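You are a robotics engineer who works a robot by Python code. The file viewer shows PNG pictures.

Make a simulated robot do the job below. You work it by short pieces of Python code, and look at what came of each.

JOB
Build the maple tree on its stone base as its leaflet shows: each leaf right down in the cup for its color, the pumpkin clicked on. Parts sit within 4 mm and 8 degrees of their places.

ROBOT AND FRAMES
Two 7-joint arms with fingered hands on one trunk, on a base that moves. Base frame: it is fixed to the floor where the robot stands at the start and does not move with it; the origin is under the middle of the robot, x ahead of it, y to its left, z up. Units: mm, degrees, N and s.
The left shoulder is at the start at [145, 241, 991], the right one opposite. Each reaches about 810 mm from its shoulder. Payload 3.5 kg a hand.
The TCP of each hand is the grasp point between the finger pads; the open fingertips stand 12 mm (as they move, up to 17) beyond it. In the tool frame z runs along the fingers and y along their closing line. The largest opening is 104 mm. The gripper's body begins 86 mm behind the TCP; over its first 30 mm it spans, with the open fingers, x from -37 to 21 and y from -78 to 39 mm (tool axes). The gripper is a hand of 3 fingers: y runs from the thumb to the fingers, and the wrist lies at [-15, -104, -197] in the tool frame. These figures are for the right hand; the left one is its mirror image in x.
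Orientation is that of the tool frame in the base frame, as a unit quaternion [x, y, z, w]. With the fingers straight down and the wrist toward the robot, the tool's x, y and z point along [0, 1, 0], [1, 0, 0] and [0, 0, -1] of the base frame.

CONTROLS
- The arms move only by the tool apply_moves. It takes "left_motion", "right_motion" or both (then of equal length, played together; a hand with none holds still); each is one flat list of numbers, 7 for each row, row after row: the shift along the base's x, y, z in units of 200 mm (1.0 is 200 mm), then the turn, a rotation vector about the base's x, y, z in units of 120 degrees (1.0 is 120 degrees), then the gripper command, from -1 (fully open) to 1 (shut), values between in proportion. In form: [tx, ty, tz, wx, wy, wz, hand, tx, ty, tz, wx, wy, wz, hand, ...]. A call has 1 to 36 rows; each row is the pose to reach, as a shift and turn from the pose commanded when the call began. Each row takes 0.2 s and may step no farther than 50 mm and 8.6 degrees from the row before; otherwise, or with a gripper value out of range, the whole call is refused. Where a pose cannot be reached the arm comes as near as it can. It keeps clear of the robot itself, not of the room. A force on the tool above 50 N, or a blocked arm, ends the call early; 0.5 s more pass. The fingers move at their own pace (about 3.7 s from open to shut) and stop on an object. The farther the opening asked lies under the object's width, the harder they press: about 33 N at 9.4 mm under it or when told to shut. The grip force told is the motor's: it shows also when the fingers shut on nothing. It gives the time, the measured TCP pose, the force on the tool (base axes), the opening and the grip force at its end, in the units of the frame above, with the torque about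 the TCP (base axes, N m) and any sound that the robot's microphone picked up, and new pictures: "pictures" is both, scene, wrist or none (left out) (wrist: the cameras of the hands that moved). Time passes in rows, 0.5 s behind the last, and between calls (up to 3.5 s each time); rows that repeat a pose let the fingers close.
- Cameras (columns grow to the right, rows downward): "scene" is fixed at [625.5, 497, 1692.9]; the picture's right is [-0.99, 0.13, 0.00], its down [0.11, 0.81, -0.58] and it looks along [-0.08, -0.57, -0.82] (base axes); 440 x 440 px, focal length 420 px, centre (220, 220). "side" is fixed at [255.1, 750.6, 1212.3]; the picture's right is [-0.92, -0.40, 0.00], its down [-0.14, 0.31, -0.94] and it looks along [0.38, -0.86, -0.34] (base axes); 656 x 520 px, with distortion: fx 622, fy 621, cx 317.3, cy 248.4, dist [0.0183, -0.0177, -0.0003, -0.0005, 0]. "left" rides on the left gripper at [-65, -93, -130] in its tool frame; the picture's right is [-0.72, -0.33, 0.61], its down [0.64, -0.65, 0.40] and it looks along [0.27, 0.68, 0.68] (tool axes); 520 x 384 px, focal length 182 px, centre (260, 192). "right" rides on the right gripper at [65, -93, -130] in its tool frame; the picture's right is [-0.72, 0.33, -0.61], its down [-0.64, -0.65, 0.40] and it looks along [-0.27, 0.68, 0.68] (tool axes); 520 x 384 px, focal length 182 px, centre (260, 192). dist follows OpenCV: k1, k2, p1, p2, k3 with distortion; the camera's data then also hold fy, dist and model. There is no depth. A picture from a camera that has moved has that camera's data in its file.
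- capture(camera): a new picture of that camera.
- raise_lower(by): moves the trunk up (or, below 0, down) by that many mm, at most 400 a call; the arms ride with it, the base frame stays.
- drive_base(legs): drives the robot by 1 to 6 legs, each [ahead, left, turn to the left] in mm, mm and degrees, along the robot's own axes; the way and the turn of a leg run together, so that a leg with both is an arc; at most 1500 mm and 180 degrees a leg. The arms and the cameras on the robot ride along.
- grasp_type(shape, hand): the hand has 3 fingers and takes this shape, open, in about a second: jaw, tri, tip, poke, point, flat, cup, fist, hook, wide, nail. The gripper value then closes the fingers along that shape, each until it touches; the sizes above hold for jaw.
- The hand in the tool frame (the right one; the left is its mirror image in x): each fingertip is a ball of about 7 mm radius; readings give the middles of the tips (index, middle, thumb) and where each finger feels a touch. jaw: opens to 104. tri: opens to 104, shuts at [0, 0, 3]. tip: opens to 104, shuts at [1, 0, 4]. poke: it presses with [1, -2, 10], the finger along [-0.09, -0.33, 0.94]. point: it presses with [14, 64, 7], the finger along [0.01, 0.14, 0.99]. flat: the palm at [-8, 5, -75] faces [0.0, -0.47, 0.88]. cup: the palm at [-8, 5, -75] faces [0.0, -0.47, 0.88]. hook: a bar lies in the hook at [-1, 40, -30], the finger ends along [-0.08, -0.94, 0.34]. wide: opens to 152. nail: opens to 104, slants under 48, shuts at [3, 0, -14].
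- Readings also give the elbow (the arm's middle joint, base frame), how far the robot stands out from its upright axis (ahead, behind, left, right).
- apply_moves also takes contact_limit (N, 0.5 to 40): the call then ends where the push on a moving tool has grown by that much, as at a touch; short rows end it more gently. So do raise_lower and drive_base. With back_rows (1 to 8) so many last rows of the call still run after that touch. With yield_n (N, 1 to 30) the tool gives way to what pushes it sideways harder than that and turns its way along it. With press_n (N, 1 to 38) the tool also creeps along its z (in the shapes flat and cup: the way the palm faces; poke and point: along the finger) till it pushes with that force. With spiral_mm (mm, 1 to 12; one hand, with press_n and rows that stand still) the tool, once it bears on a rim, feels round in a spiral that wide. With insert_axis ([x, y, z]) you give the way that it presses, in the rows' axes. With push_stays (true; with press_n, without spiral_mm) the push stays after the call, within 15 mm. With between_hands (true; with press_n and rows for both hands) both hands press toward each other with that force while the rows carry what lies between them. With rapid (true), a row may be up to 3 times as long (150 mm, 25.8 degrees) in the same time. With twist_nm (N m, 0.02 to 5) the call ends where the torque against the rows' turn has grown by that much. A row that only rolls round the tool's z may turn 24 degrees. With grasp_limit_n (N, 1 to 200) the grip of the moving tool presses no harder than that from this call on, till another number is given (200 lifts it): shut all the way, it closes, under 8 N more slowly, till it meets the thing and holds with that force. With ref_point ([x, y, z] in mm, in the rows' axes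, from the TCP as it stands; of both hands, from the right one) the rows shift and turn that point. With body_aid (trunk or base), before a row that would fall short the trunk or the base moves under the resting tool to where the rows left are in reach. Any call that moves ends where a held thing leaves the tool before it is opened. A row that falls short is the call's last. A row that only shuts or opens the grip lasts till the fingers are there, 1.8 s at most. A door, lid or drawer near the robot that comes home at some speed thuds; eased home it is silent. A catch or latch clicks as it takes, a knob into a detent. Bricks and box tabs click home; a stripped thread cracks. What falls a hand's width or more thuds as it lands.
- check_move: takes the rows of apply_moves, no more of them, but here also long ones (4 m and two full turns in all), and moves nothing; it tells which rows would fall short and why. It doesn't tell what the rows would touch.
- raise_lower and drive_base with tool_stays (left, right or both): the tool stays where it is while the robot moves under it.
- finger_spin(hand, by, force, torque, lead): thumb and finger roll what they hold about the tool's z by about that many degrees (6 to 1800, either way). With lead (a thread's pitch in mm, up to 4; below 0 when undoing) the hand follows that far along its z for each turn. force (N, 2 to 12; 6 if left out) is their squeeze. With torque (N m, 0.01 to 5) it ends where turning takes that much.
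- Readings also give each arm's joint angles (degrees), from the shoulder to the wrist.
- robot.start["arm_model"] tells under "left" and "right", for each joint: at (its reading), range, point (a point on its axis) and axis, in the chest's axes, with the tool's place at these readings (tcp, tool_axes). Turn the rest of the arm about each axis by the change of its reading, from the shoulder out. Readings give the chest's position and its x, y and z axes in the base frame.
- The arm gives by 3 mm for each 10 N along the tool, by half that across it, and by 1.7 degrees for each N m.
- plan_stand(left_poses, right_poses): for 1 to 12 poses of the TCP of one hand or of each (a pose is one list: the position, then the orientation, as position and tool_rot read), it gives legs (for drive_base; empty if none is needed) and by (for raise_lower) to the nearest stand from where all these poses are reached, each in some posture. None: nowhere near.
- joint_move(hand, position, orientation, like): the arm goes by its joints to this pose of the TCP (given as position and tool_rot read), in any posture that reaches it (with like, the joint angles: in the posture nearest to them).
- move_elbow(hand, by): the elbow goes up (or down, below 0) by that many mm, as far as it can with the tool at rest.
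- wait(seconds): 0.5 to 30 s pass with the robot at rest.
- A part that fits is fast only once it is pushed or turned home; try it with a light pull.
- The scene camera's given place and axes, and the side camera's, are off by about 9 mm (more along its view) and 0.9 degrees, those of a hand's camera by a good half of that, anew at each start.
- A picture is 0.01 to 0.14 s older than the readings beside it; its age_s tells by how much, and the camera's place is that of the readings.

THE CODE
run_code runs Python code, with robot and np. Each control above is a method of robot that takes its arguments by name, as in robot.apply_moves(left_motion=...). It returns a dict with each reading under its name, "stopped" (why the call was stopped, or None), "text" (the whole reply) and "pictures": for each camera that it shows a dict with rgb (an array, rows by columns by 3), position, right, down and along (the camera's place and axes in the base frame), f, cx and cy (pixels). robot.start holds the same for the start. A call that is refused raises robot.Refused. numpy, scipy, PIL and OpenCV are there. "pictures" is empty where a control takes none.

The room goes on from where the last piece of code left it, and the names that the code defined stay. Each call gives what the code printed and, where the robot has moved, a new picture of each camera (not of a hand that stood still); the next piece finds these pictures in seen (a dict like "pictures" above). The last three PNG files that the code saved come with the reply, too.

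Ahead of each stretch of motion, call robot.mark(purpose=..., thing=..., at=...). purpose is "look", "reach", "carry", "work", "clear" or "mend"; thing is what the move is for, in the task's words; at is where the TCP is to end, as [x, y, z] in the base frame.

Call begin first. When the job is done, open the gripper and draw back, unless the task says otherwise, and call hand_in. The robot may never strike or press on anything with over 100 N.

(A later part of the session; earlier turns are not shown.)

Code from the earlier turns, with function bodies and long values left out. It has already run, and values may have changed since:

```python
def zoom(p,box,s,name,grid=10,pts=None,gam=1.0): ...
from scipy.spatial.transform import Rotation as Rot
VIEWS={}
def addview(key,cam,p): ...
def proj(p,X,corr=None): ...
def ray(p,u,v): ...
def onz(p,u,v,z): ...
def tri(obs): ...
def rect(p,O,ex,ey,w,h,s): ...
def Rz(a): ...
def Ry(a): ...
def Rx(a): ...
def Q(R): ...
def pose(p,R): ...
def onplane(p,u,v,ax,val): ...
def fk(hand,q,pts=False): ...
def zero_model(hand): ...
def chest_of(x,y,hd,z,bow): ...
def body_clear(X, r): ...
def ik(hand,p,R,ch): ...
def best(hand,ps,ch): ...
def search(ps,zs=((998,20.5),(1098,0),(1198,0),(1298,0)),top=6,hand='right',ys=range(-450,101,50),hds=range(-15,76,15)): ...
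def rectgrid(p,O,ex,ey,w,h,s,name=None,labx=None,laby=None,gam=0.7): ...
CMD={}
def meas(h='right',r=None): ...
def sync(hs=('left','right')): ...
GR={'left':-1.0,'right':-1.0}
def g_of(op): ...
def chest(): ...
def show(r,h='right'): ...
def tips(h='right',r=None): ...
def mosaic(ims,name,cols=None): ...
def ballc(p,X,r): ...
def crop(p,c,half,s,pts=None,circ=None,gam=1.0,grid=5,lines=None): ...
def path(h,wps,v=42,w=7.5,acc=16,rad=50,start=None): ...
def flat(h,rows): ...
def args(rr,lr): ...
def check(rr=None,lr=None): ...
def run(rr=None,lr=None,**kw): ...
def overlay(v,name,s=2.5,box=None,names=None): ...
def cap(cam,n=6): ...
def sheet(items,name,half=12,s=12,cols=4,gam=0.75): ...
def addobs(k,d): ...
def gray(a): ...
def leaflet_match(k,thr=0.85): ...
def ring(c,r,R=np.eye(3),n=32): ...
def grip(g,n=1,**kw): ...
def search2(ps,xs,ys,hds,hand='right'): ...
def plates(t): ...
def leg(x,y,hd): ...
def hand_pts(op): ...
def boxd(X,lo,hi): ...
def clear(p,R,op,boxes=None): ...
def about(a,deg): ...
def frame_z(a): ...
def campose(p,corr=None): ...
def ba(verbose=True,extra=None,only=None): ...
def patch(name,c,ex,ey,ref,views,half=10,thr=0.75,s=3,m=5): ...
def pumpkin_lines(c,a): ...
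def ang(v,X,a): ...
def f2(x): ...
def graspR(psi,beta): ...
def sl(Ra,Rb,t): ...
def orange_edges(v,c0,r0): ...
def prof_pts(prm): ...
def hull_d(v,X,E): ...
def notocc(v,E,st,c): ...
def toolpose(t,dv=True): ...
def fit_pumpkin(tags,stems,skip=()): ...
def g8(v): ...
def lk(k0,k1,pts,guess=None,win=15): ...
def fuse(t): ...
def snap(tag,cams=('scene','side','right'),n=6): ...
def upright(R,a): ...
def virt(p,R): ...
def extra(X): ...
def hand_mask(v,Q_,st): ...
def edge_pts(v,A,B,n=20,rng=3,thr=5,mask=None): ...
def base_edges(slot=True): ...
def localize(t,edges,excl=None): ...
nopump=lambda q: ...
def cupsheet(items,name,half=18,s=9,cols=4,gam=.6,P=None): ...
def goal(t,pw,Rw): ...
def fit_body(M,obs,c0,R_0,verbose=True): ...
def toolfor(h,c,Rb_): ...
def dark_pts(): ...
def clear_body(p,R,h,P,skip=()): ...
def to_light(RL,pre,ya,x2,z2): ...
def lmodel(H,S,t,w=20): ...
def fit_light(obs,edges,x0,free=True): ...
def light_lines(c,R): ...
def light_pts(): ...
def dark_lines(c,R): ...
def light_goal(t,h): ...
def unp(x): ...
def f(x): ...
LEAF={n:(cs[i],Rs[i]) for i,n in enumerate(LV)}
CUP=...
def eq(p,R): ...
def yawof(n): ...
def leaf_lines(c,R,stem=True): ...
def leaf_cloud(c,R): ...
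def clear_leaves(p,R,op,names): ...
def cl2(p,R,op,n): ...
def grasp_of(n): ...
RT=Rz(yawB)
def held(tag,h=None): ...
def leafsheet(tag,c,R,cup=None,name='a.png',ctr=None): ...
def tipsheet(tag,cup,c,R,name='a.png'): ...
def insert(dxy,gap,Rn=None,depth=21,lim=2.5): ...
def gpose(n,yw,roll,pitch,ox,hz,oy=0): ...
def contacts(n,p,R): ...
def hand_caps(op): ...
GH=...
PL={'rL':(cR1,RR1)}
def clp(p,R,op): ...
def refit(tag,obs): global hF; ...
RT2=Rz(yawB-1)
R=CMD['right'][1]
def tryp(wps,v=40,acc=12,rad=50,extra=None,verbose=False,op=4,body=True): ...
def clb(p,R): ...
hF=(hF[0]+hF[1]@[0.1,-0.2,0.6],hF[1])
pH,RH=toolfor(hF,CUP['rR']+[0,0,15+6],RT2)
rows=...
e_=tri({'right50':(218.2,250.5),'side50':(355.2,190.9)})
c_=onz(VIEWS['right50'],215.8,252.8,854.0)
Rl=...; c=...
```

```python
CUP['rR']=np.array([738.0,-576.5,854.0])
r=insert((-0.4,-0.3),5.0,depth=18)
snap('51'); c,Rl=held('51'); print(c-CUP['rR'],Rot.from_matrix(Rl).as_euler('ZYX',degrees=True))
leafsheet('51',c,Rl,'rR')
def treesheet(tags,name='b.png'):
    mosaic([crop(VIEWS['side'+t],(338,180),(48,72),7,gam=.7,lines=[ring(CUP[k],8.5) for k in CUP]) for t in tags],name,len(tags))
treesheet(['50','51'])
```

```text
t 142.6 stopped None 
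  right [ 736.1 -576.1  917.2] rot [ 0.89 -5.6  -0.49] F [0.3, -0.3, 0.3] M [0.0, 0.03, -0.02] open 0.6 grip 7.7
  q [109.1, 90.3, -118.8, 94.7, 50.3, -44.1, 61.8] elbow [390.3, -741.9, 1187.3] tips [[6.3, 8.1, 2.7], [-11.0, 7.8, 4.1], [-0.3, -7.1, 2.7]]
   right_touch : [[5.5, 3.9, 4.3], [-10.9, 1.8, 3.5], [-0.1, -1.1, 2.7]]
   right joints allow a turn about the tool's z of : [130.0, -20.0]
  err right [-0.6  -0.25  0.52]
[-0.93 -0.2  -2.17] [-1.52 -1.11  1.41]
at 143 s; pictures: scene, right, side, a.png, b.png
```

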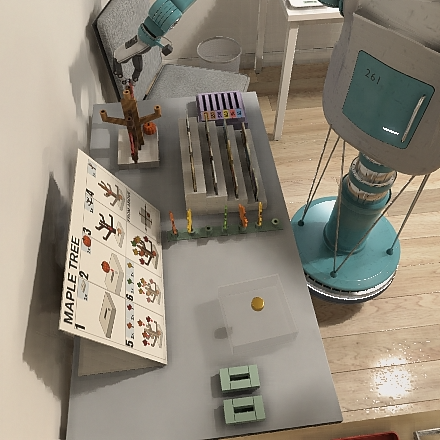

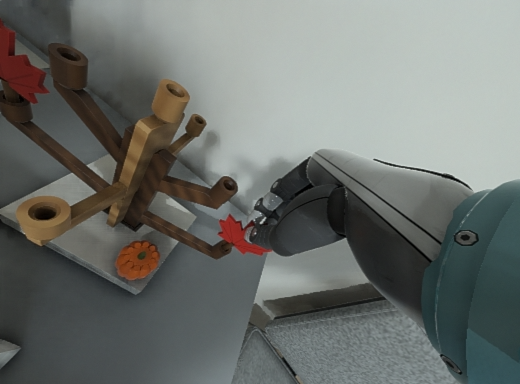

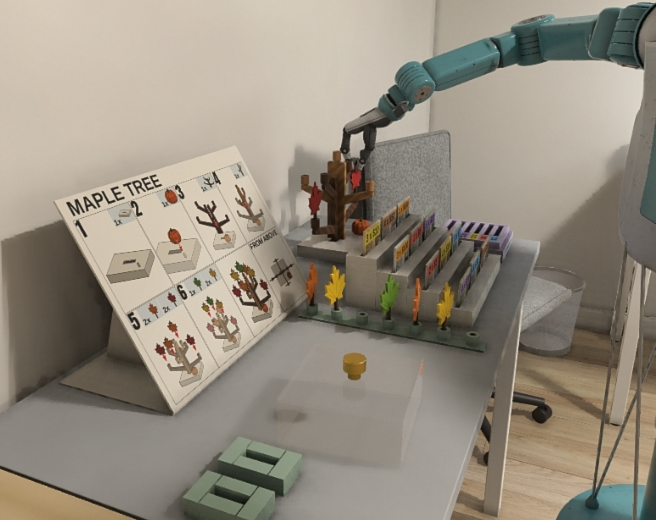

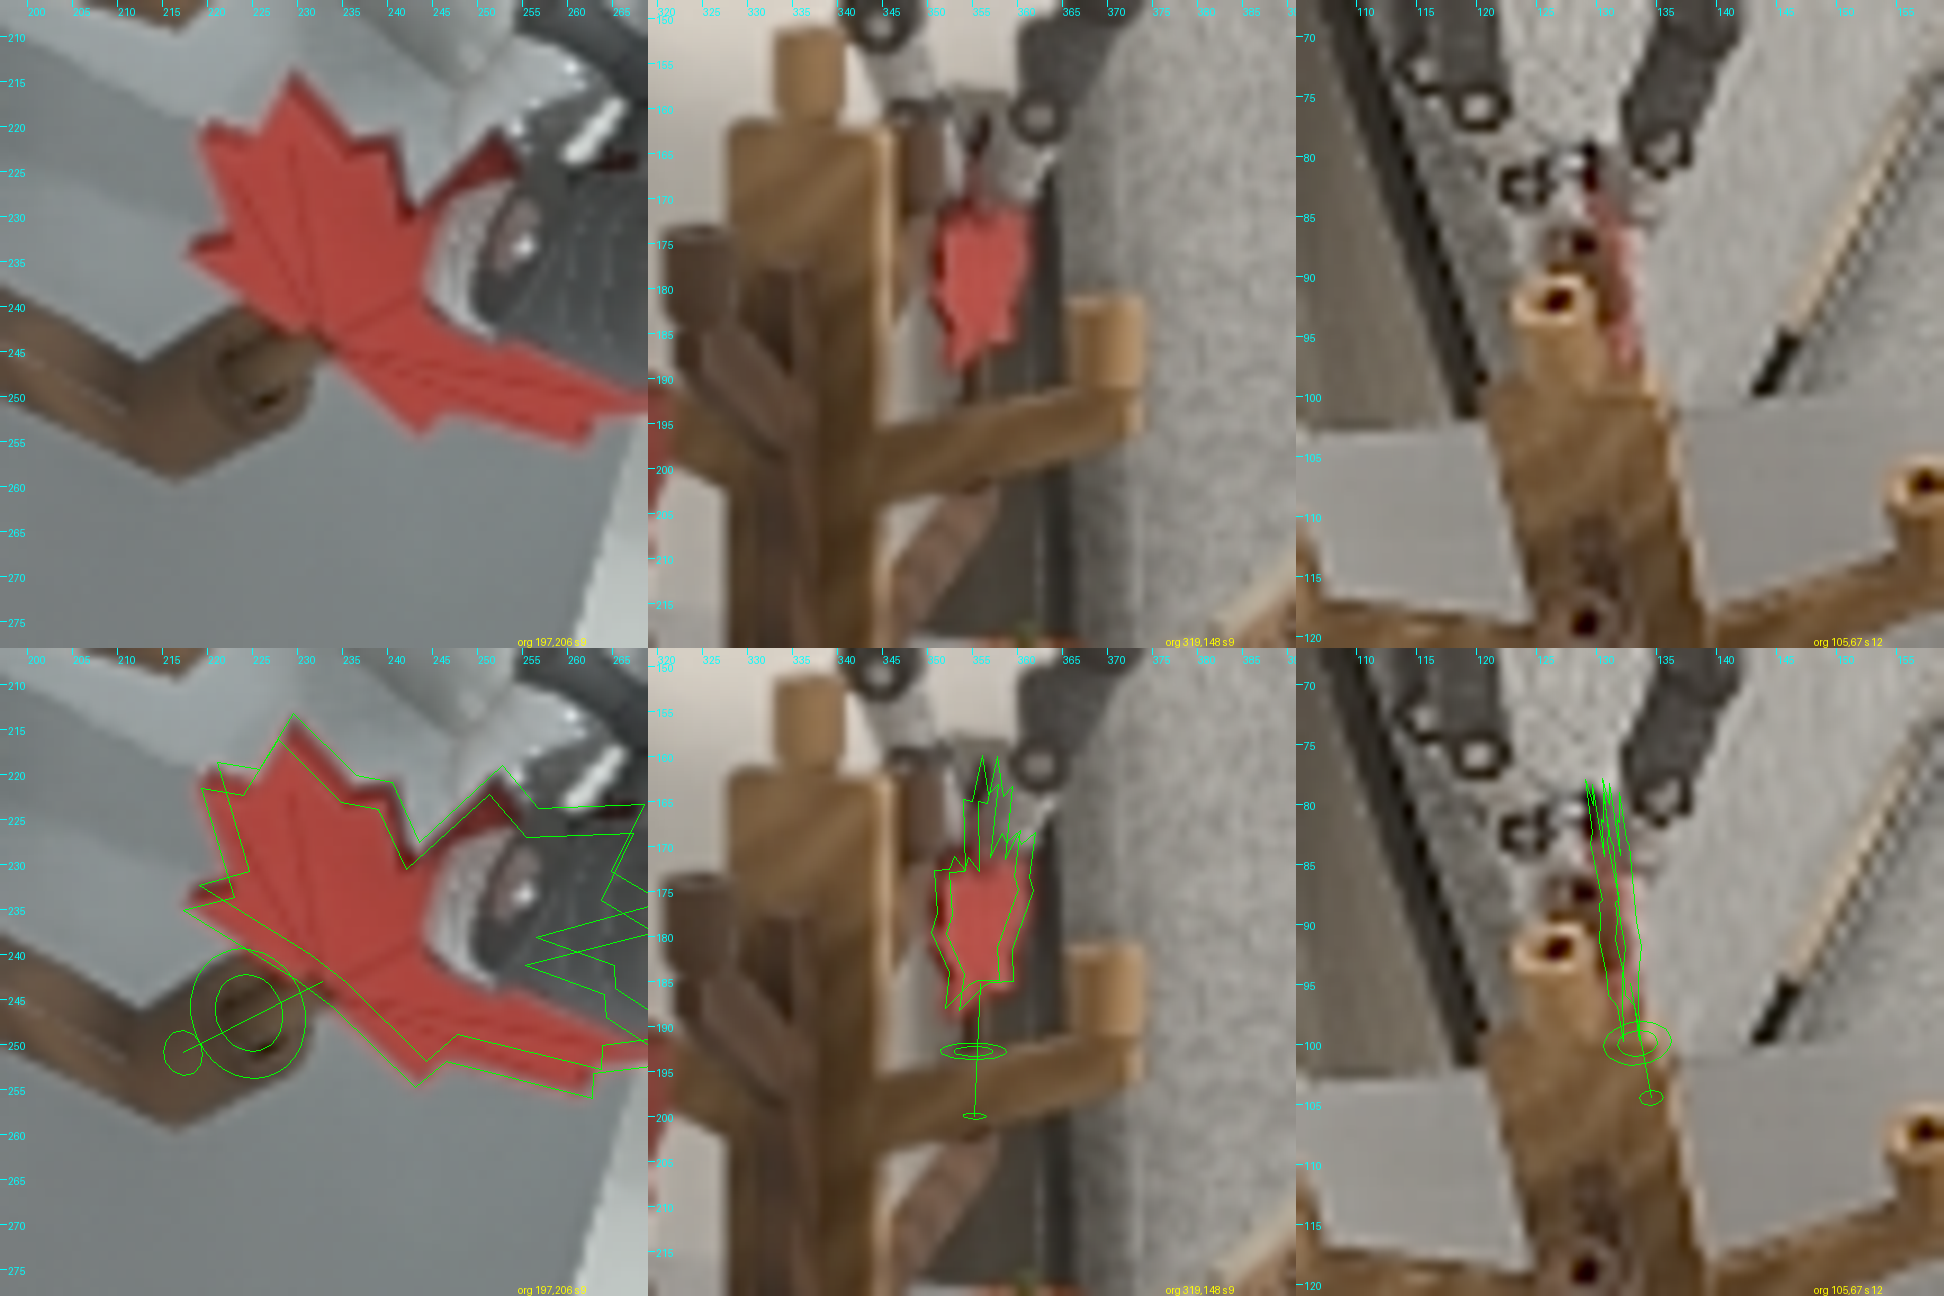

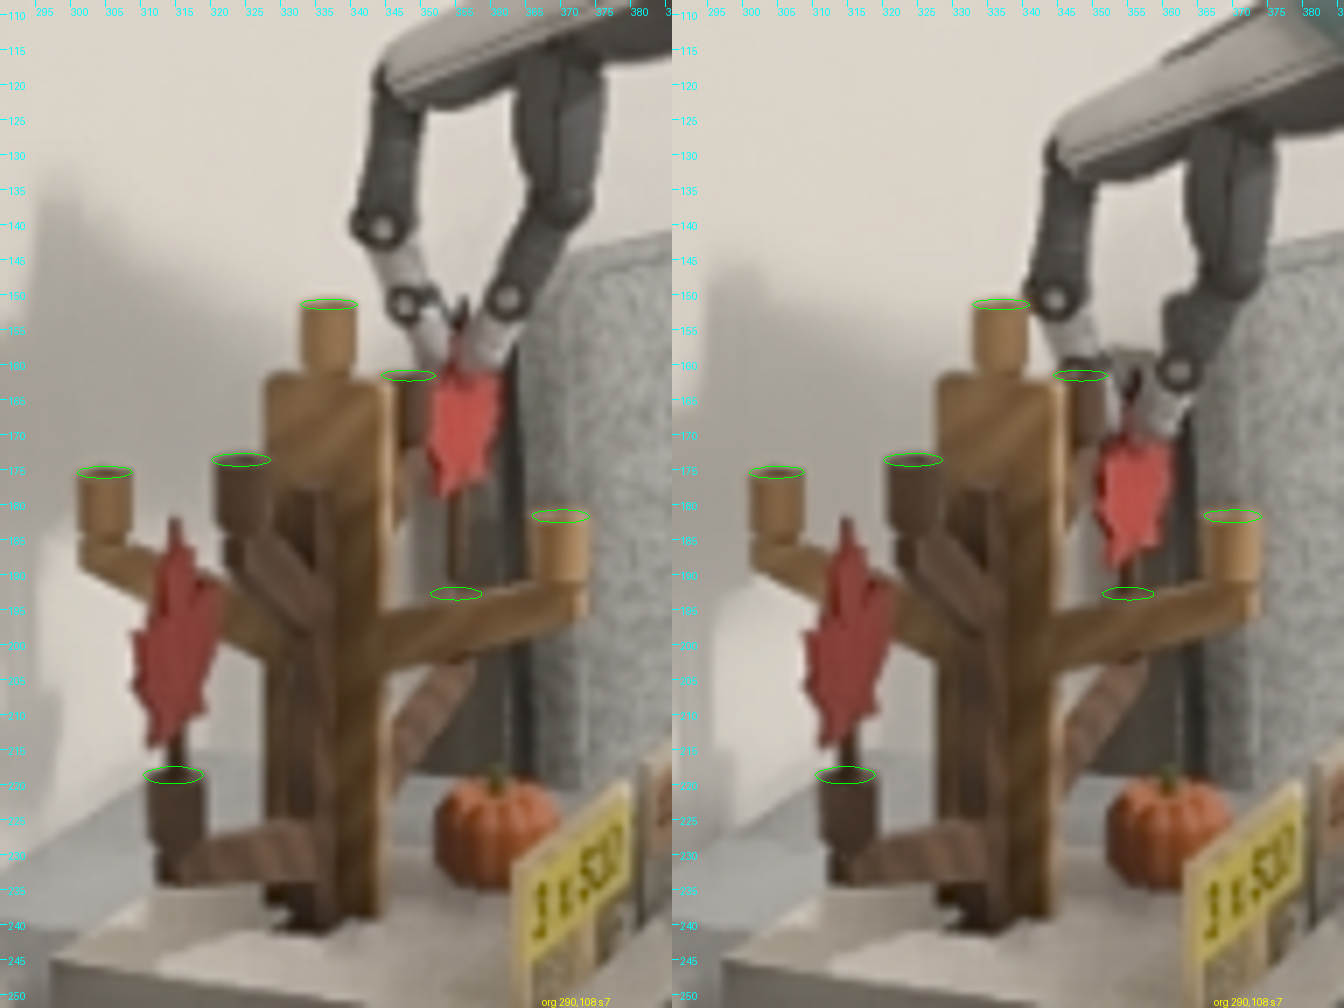

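```python
robot.mark(purpose='clear',thing='second red leaf',at=[float(x) for x in CMD['right'][0].round(0)])
r=grip(g_of(14),1); snap('52'); leafsheet('52',CUP['rR']+[0,0,-3.5],RT,'rR',ctr=CUP['rR']+[0,0,30])
```

```text
t 143.8 stopped None 
  right [ 736.1 -576.   917.3] rot [ 0.89 -5.6  -0.49] F [-0.1, -0.1, -0.2] M [-0.01, -0.03, -0.01] open 12.5 grip 0.0
  q [109.1, 90.3, -118.8, 94.7, 50.3, -44.1, 61.8] elbow [390.3, -741.9, 1187.3] tips [[5.6, 13.4, 4.0], [-11.0, 14.5, 3.1], [0.5, -14.5, 2.9]]
   left_mean force : [0.09, -0.15, 0.0]
   right_mean force : [0.02, -0.28, -0.21]
   right joints allow a turn about the tool's z of : [130.0, -20.0]
  err right [-0.6  -0.15  0.62]
at 144 s; pictures: scene, right, side, a.png
```

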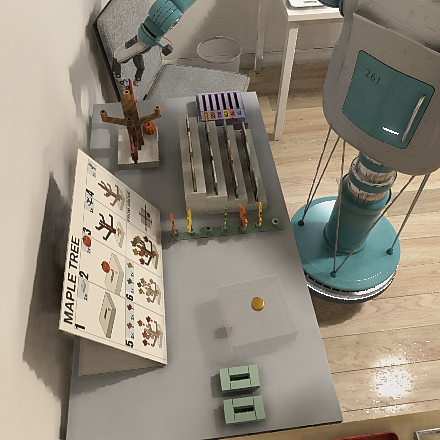

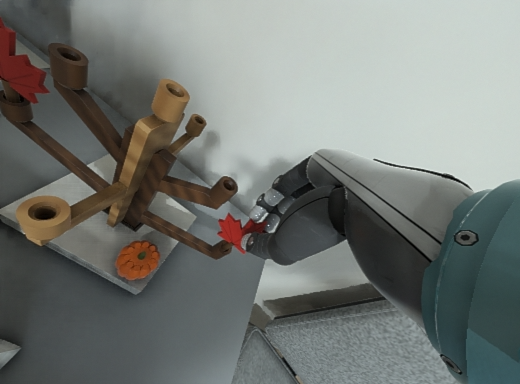

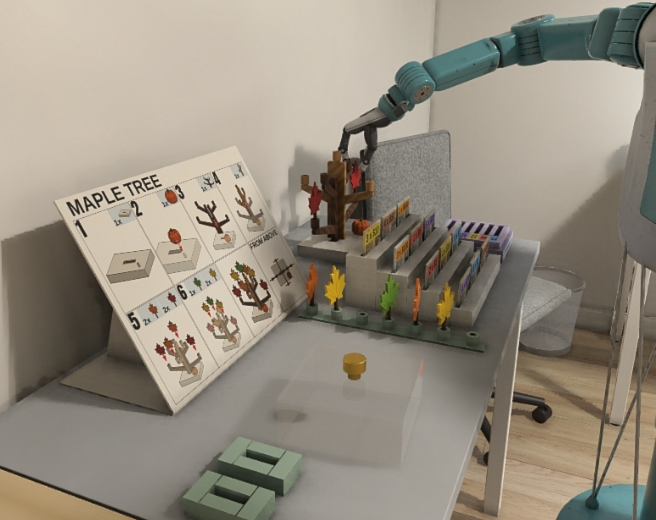

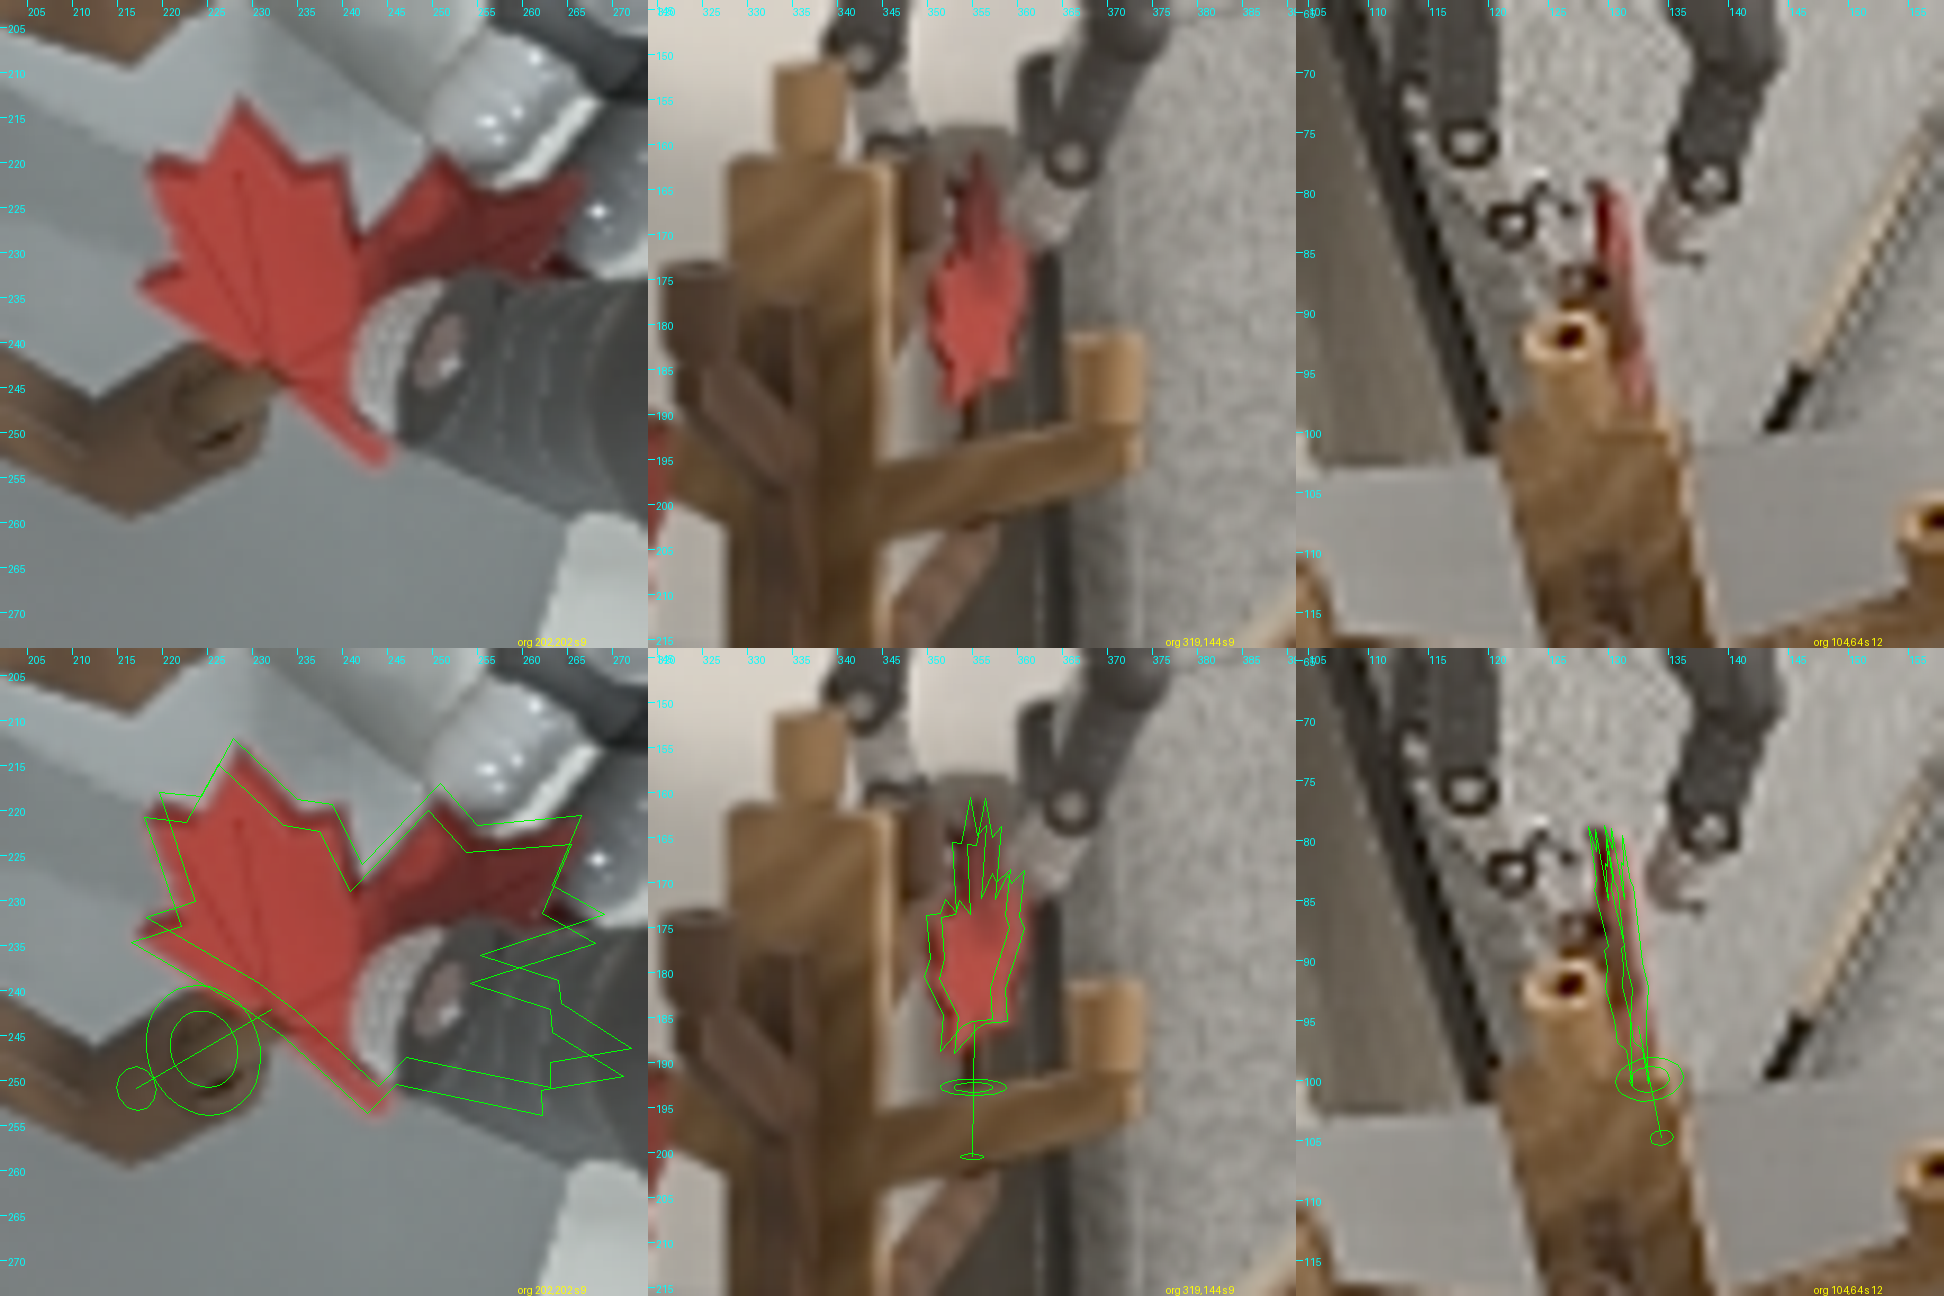

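```python
PL['rR']=(CUP['rR']+[0,0,-3.5],Rz(0)@Ry(-.5)@Rx(.7))
LEAF0=dict(LEAF)
LEAF['Y1']=(LEAF0['Y1'][0]+[.5,0,0],Ry(3.7)@Rz(-10.4))
ims=[]
for k,half,s in(('right46',24,13),('side52',30,10),('scene52',18,17)):
    v=VIEWS[k];q=proj(v,LEAF['Y1'][0]+[0,0,42]); ims.append(crop(v,q,half,s,gam=.8,lines=leaf_lines(*LEAF['Y1'])+leaf_lines(*LEAF['O1'])))
mosaic(ims,'a.png',3)
CL={n:LEAF[n][0]+GH@LEAF[n][1].T for n in LEAF}
for hz in(62,66):
  for pitch in(0,-2,-4):
    p,R=gpose('O1',yawof('O1')-1.5,0,pitch,-2.5,hz,oy=.7); print(hz,pitch,cl2(p,R,13,'Y1'),contacts('O1',p,R),clear(p,R,13))
pG,RG=gpose('O1',yawof('O1')-1.5,0,-1.5,-2.5,66,oy=.7)
p,R=CMD['right']
rows=tryp([(p+[0,-3,92],R,None),((655,-500,1010),sl(R,RG,.3),None),((645,-260,960),RG,None),(pG+[0,0,75],RG,None),(pG+[0,0,30],RG,None)],v=42,acc=14,rad=[35,60,80,35],op=13,body=False,verbose=True,extra=[(pG,RG,GR['right'])])
```

```text
62 0 3.3233452514939206 [1.7, 1.4, 7.4] [(-8.5, 'leaves', 7), (17.2, 'leaflet1', 5), (29.9, 'leaflet0', 3)]
62 -2 2.5081088129698887 [1.8, 1.4, 7.4] [(-8.5, 'leaves', 7), (19.1, 'leaflet1', 5), (30.2, 'leaflet0', 3)]
62 -4 1.5737876564082072 [1.8, 1.5, 7.4] [(-8.5, 'leaves', 7), (21.0, 'leaflet1', 5), (30.5, 'leaflet0', 3)]
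66 0 4.389492848812683 [2.4, 2.0, 6.0] [(-7.5, 'leaves', 6), (20.4, 'leaflet1', 5), (32.8, 'leaflet2', 5)]
66 -2 3.7037724142028985 [2.4, 2.1, 6.2] [(-7.5, 'leaves', 6), (22.1, 'leaflet1', 4), (33.4, 'leaflet0', 3)]
66 -4 2.755522102061633 [2.5, 2.1, 6.5] [(-8.2, 'leaves', 7), (23.6, 'leaflet1', 4), (33.8, 'leaflet0', 3)]
[ 737. -576.  924.] (25.3, 'dtop', 0) (4.2, 'rR') 
[ 737. -577.  944.] (26.3, 'dtop', 0) (8.9, 'rR') 
[ 737. -578.  978.] (44.0, 'dtop', 0) (36.7, 'rR') 
[ 720. -563. 1008.] (63.7, 'dtop', 0) (66.0, 'rR') 
[ 691. -535. 1009.] (60.8, 'ltop', 0) (79.8, 'rR') 
[ 668. -502. 1008.] (46.7, 'ltop', 0) (104.0, 'rR') 
[ 655. -464. 1002.] (47.5, 'ltop', 3) (127.1, 'rR') 
[ 652. -425.  994.] (47.1, 'ltop', 4) (109.0, 'rL') 
[ 650. -385.  986.] (67.3, 'ltop', 4) (87.8, 'rL') 
[ 649. -345.  978.] (73.8, 'dtop', 4) (77.6, 'rL') 
[ 647. -306.  969.] (81.5, 'note3', 6) (79.0, 'rL') 
[ 647. -266.  959.] (72.6, 'note3', 6) (89.9, 'rL') 
[ 647. -228.  947.] (63.2, 'note3', 6) (105.6, 'rL') 
[ 649. -190.  933.] (54.7, 'note3', 6) (129.8, 'rL') 
[ 651. -152.  917.] (57.4, 'leaves', 3) (158.7, 'rL') 
[ 653. -132.  893.] (32.7, 'leaves', 6) (173.2, 'rL') 
[ 653. -132.  873.] (12.7, 'leaves', 6) (167.6, 'rL') 
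[ 653. -132.  866.] (5.6, 'leaves', 6) (165.6, 'rL') 
18 every row is in reach
at 144 s; pictures: scene, side, a.png
```

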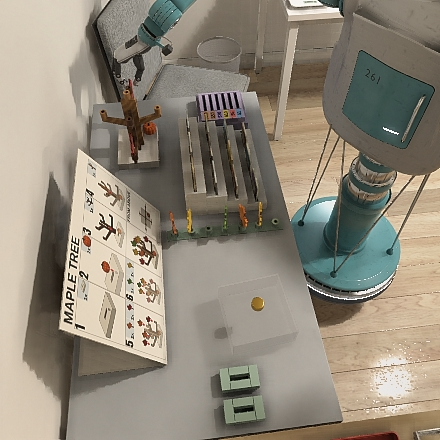

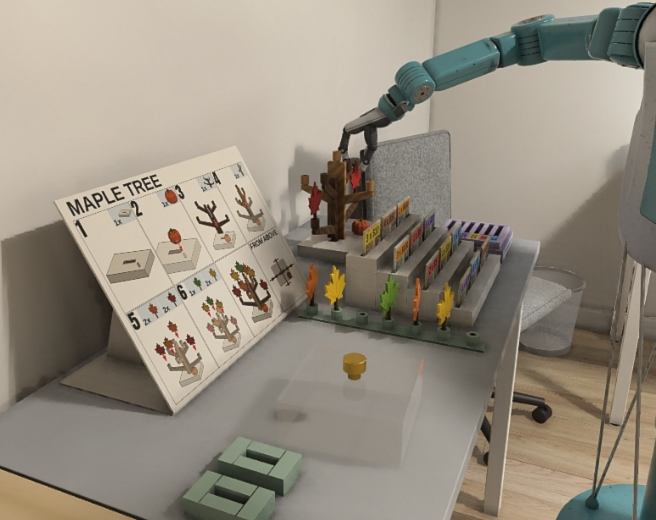

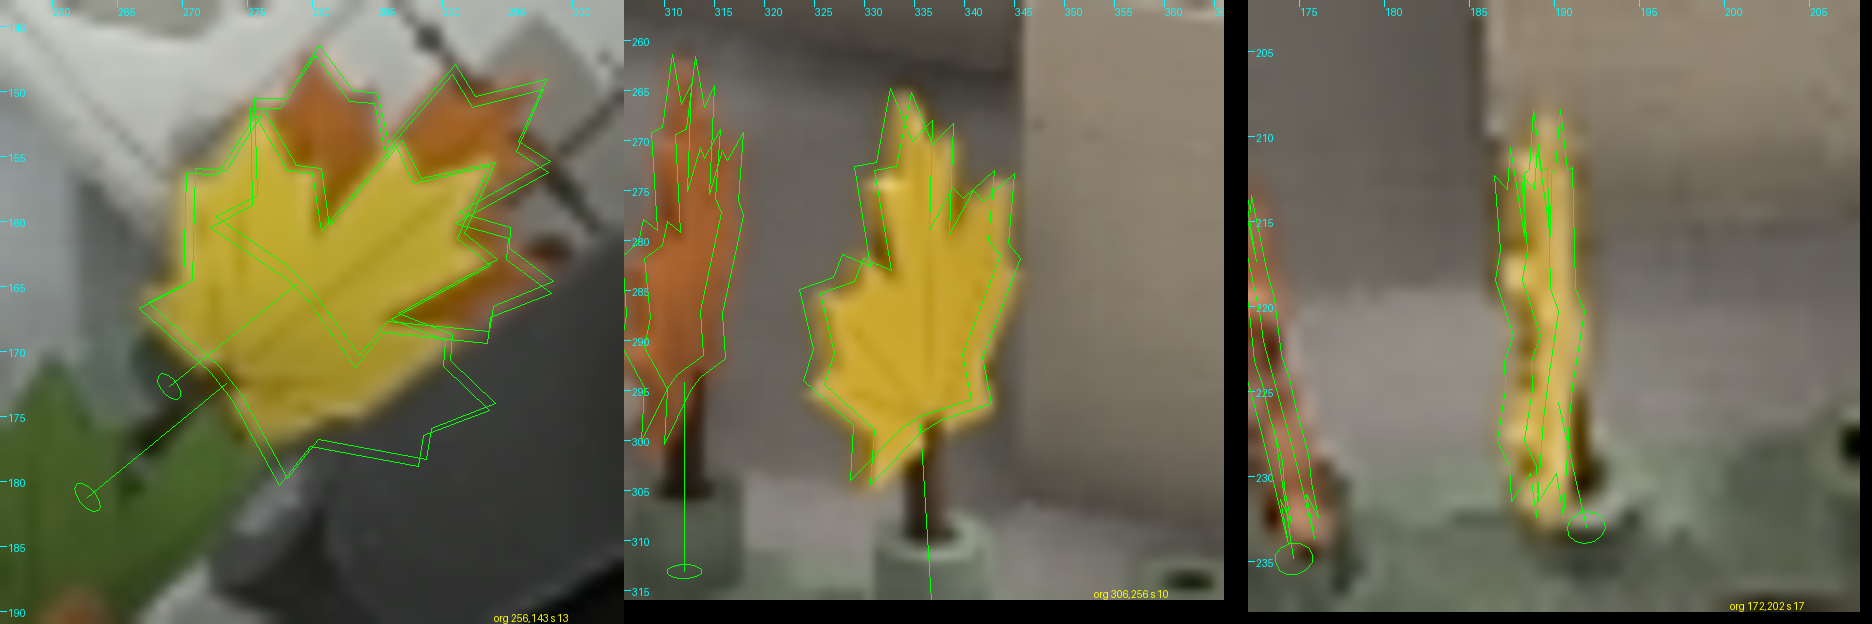

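```python
LEAF['Y1']=(LEAF0['Y1'][0]+[.3,0,-.3],Ry(3.5)@Rz(-10.4)); CL['Y1']=LEAF['Y1'][0]+GH@LEAF['Y1'][1].T
pG,RG=gpose('O1',yawof('O1')-1,0,0,-2.5,67,oy=.4); print(cl2(pG,RG,13,'Y1'))
p,R=CMD['right']
rows=path('right',[(p+[0,-3,92],R,None),((655,-500,1010),sl(R,RG,.3),None),((645,-260,960),RG,None),(pG+[0,0,75],RG,None),(pG+[0,0,29],RG,None)],v=42,acc=14,rad=[35,60,80,35])
robot.mark(purpose='reach',thing='orange leaf',at=[float(x) for x in pG.round(0)])
r=run(rows); snap('53'); print(toolpose('53')[0]-pG)
leafsheet('53',*LEAF['O1'],ctr=LEAF['O1'][0]+[0,0,48]); treesheet(['52','53'])
```

```text
5.438857769614064
t 148.3 stopped None 
  right [ 652.6 -133.2  867. ] rot [0.08 0.08 6.81] F [0.4, 0.7, -0.2] M [0.02, 0.0, 0.02] open 12.6 grip 0.0
  q [94.1, 21.0, -111.6, 66.8, 55.7, -62.7, 91.3] elbow [482.3, -409.9, 1166.4] tips [[5.6, 13.4, 4.0], [-11.0, 14.5, 3.1], [0.5, -14.5, 2.9]]
   right joints allow a turn about the tool's z of : [40.0, -50.0]
  err right [-0.27 -1.29  1.48]
[-0.51 -1.23 29.06]
at 148 s; pictures: scene, right, side, a.png, b.png
```

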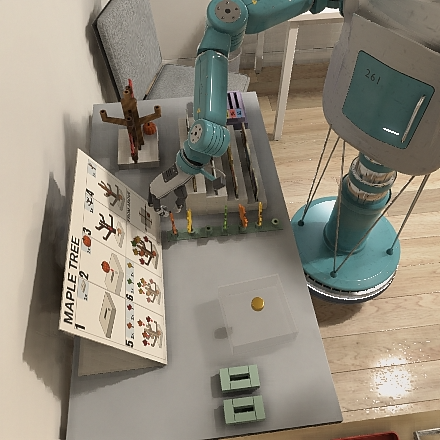

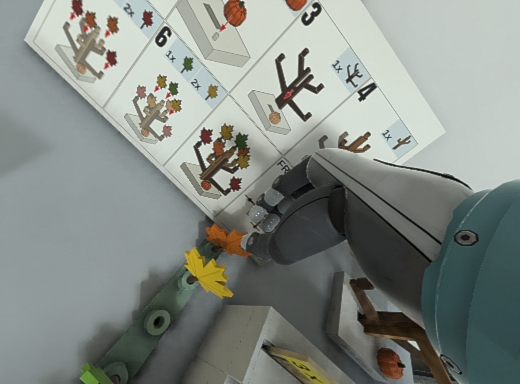

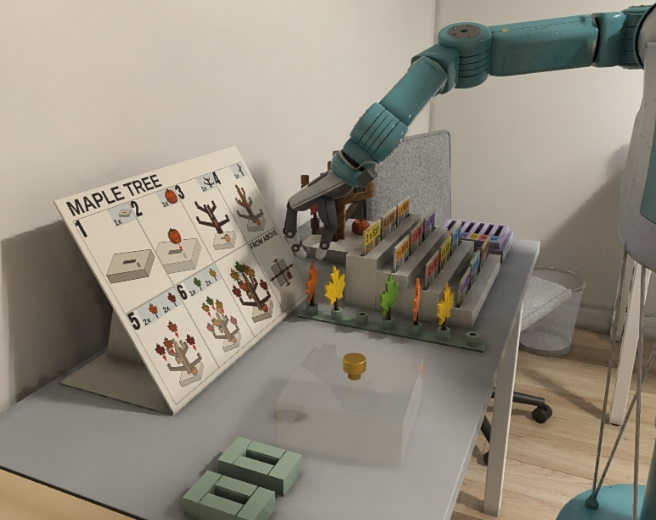

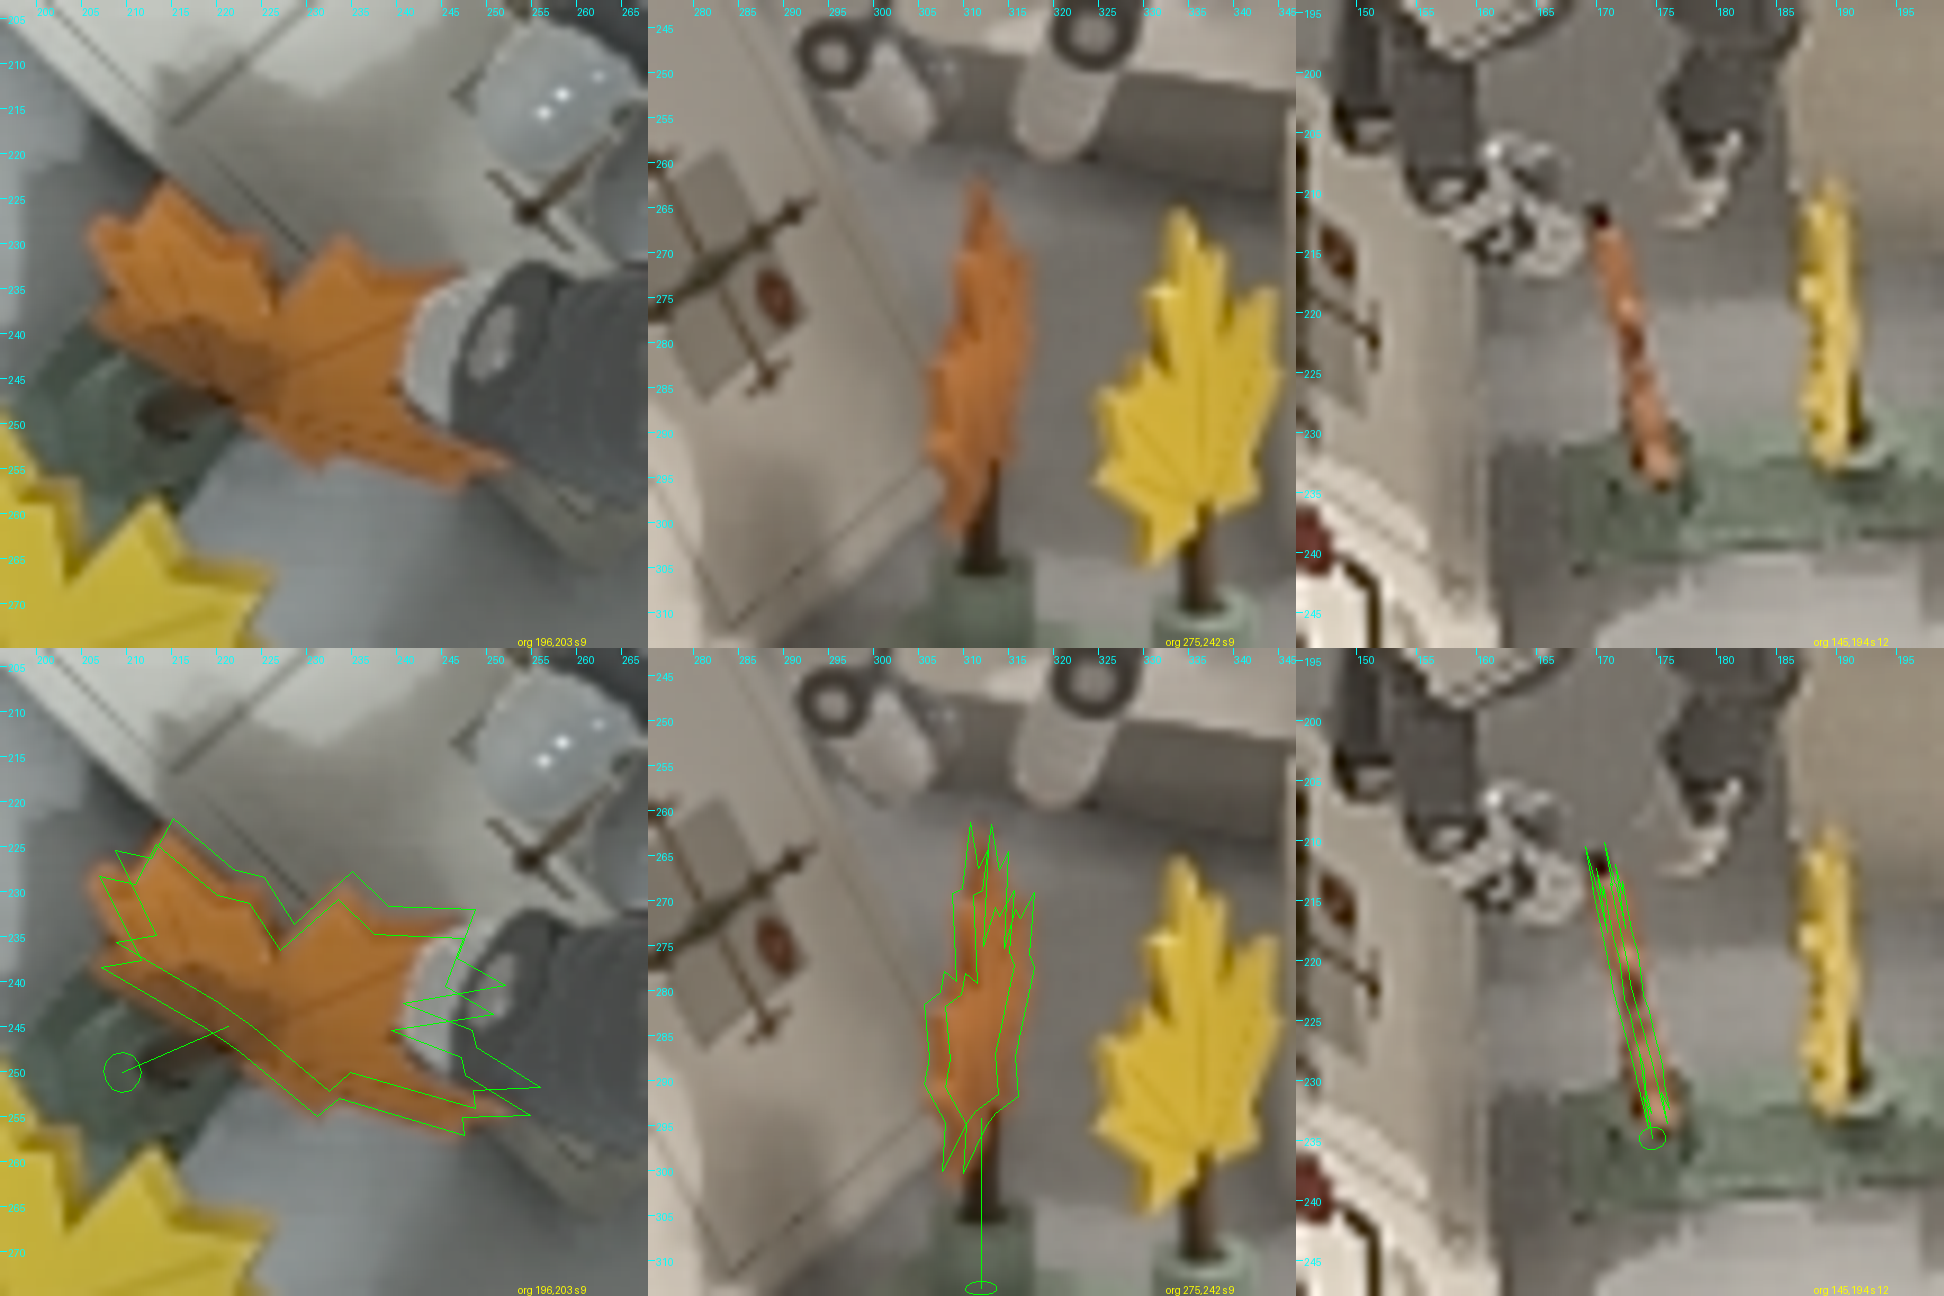

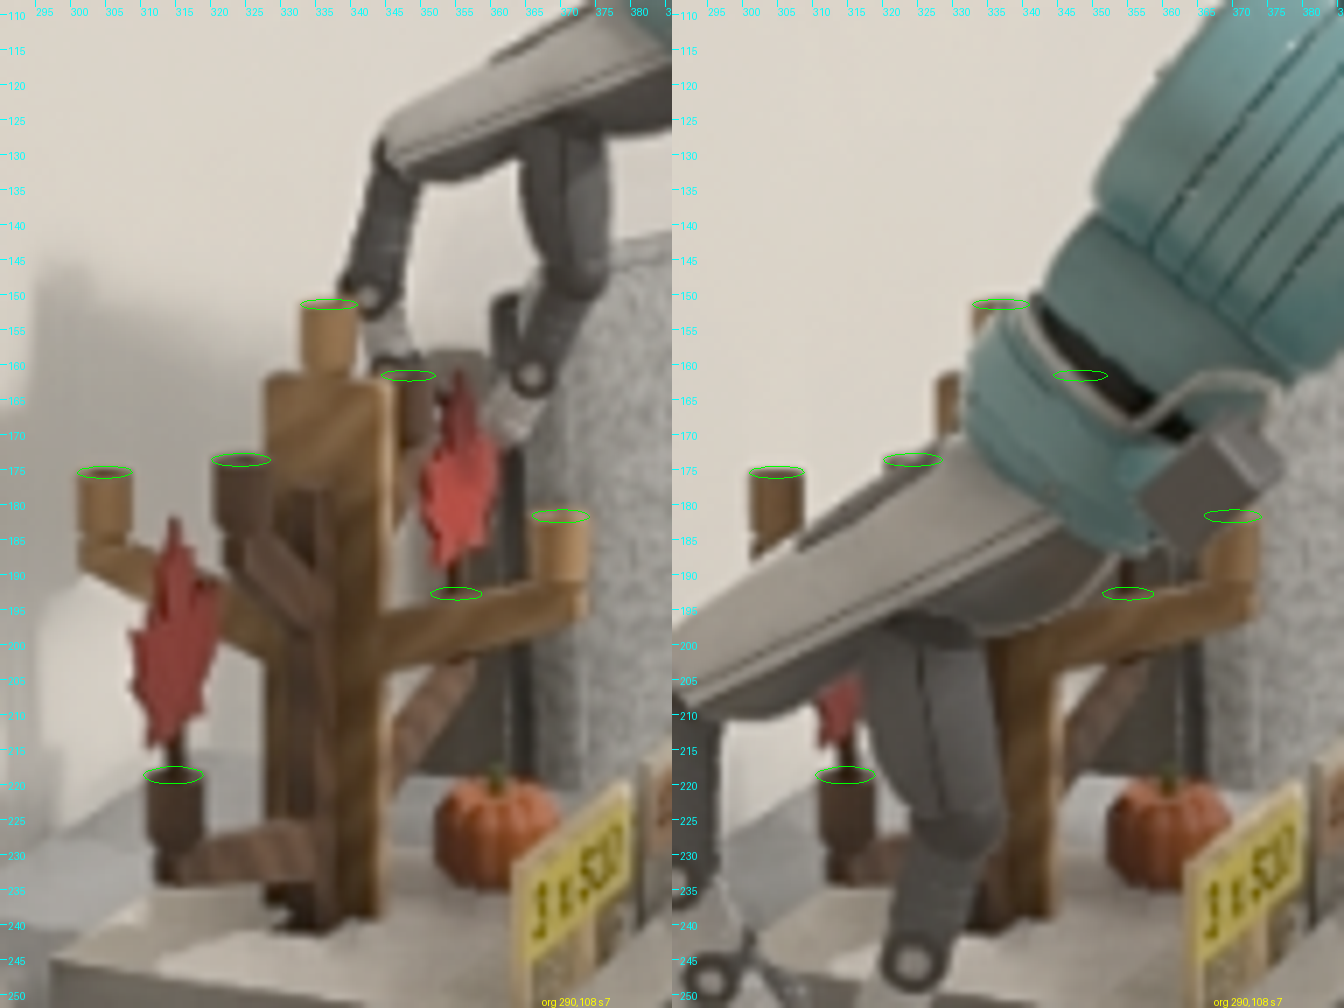

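```python
pc,Rc_=goal('53',pG+[0,.4,0],RG)
r=run(path('right',[(pc,CMD['right'][1],None)],v=14,acc=8))
print(meas()[0]-pG)
if np.abs(meas()[0]-pG).max()<2.2:
    r=grip(1.0,2,grasp_limit_n=8)
snap('54'); p,R=toolpose('54'); print(p-pG,contacts('O1',p,R))
leafsheet('54',*LEAF['O1'],ctr=LEAF['O1'][0]+[0,0,45])
```

```text
t 149.4 stopped None 
  right [ 653.4 -131.7  836.9] rot [0.08 0.08 6.81] F [-0.8, -0.4, -0.3] M [-0.02, 0.03, -0.04] open 12.6 grip 0.0
  q [90.4, 19.1, -111.6, 62.7, 53.7, -60.2, 91.7] elbow [477.9, -402.1, 1149.0] tips [[5.6, 13.4, 4.0], [-11.0, 14.5, 3.1], [0.5, -14.5, 2.9]]
   right joints allow a turn about the tool's z of : [40.0, -40.0]
  err right [ 0.02 -1.43  0.44]
[0.53 0.21 0.38]
t 150.8 stopped None 
  right [ 653.7 -132.1  837. ] rot [0.08 0.08 6.81] F [0.4, -0.9, -0.9] M [0.0, -0.01, -0.04] open 0.0 grip 8.1
  q [90.5, 19.2, -111.7, 62.8, 53.7, -60.2, 91.8] elbow [477.9, -402.1, 1149.0] tips [[5.1, 8.2, 3.8], [-10.6, 7.0, 4.8], [0.0, -6.9, 3.2]]
   left_mean force : [0.12, -0.21, -0.01]
   right_mean force : [0.03, 0.13, 0.12]
   right_touch : [[5.6, 3.5, 3.7], [-11.6, 1.4, 4.0], [0.1, -1.5, 3.6]]
   right joints allow a turn about the tool's z of : [40.0, -40.0]
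  err right [ 0.32 -1.83  0.54]
[ 1.02  0.43 -0.35] [2.1, 2.5, 5.3]
at 151 s; pictures: scene, right, side, a.png
```

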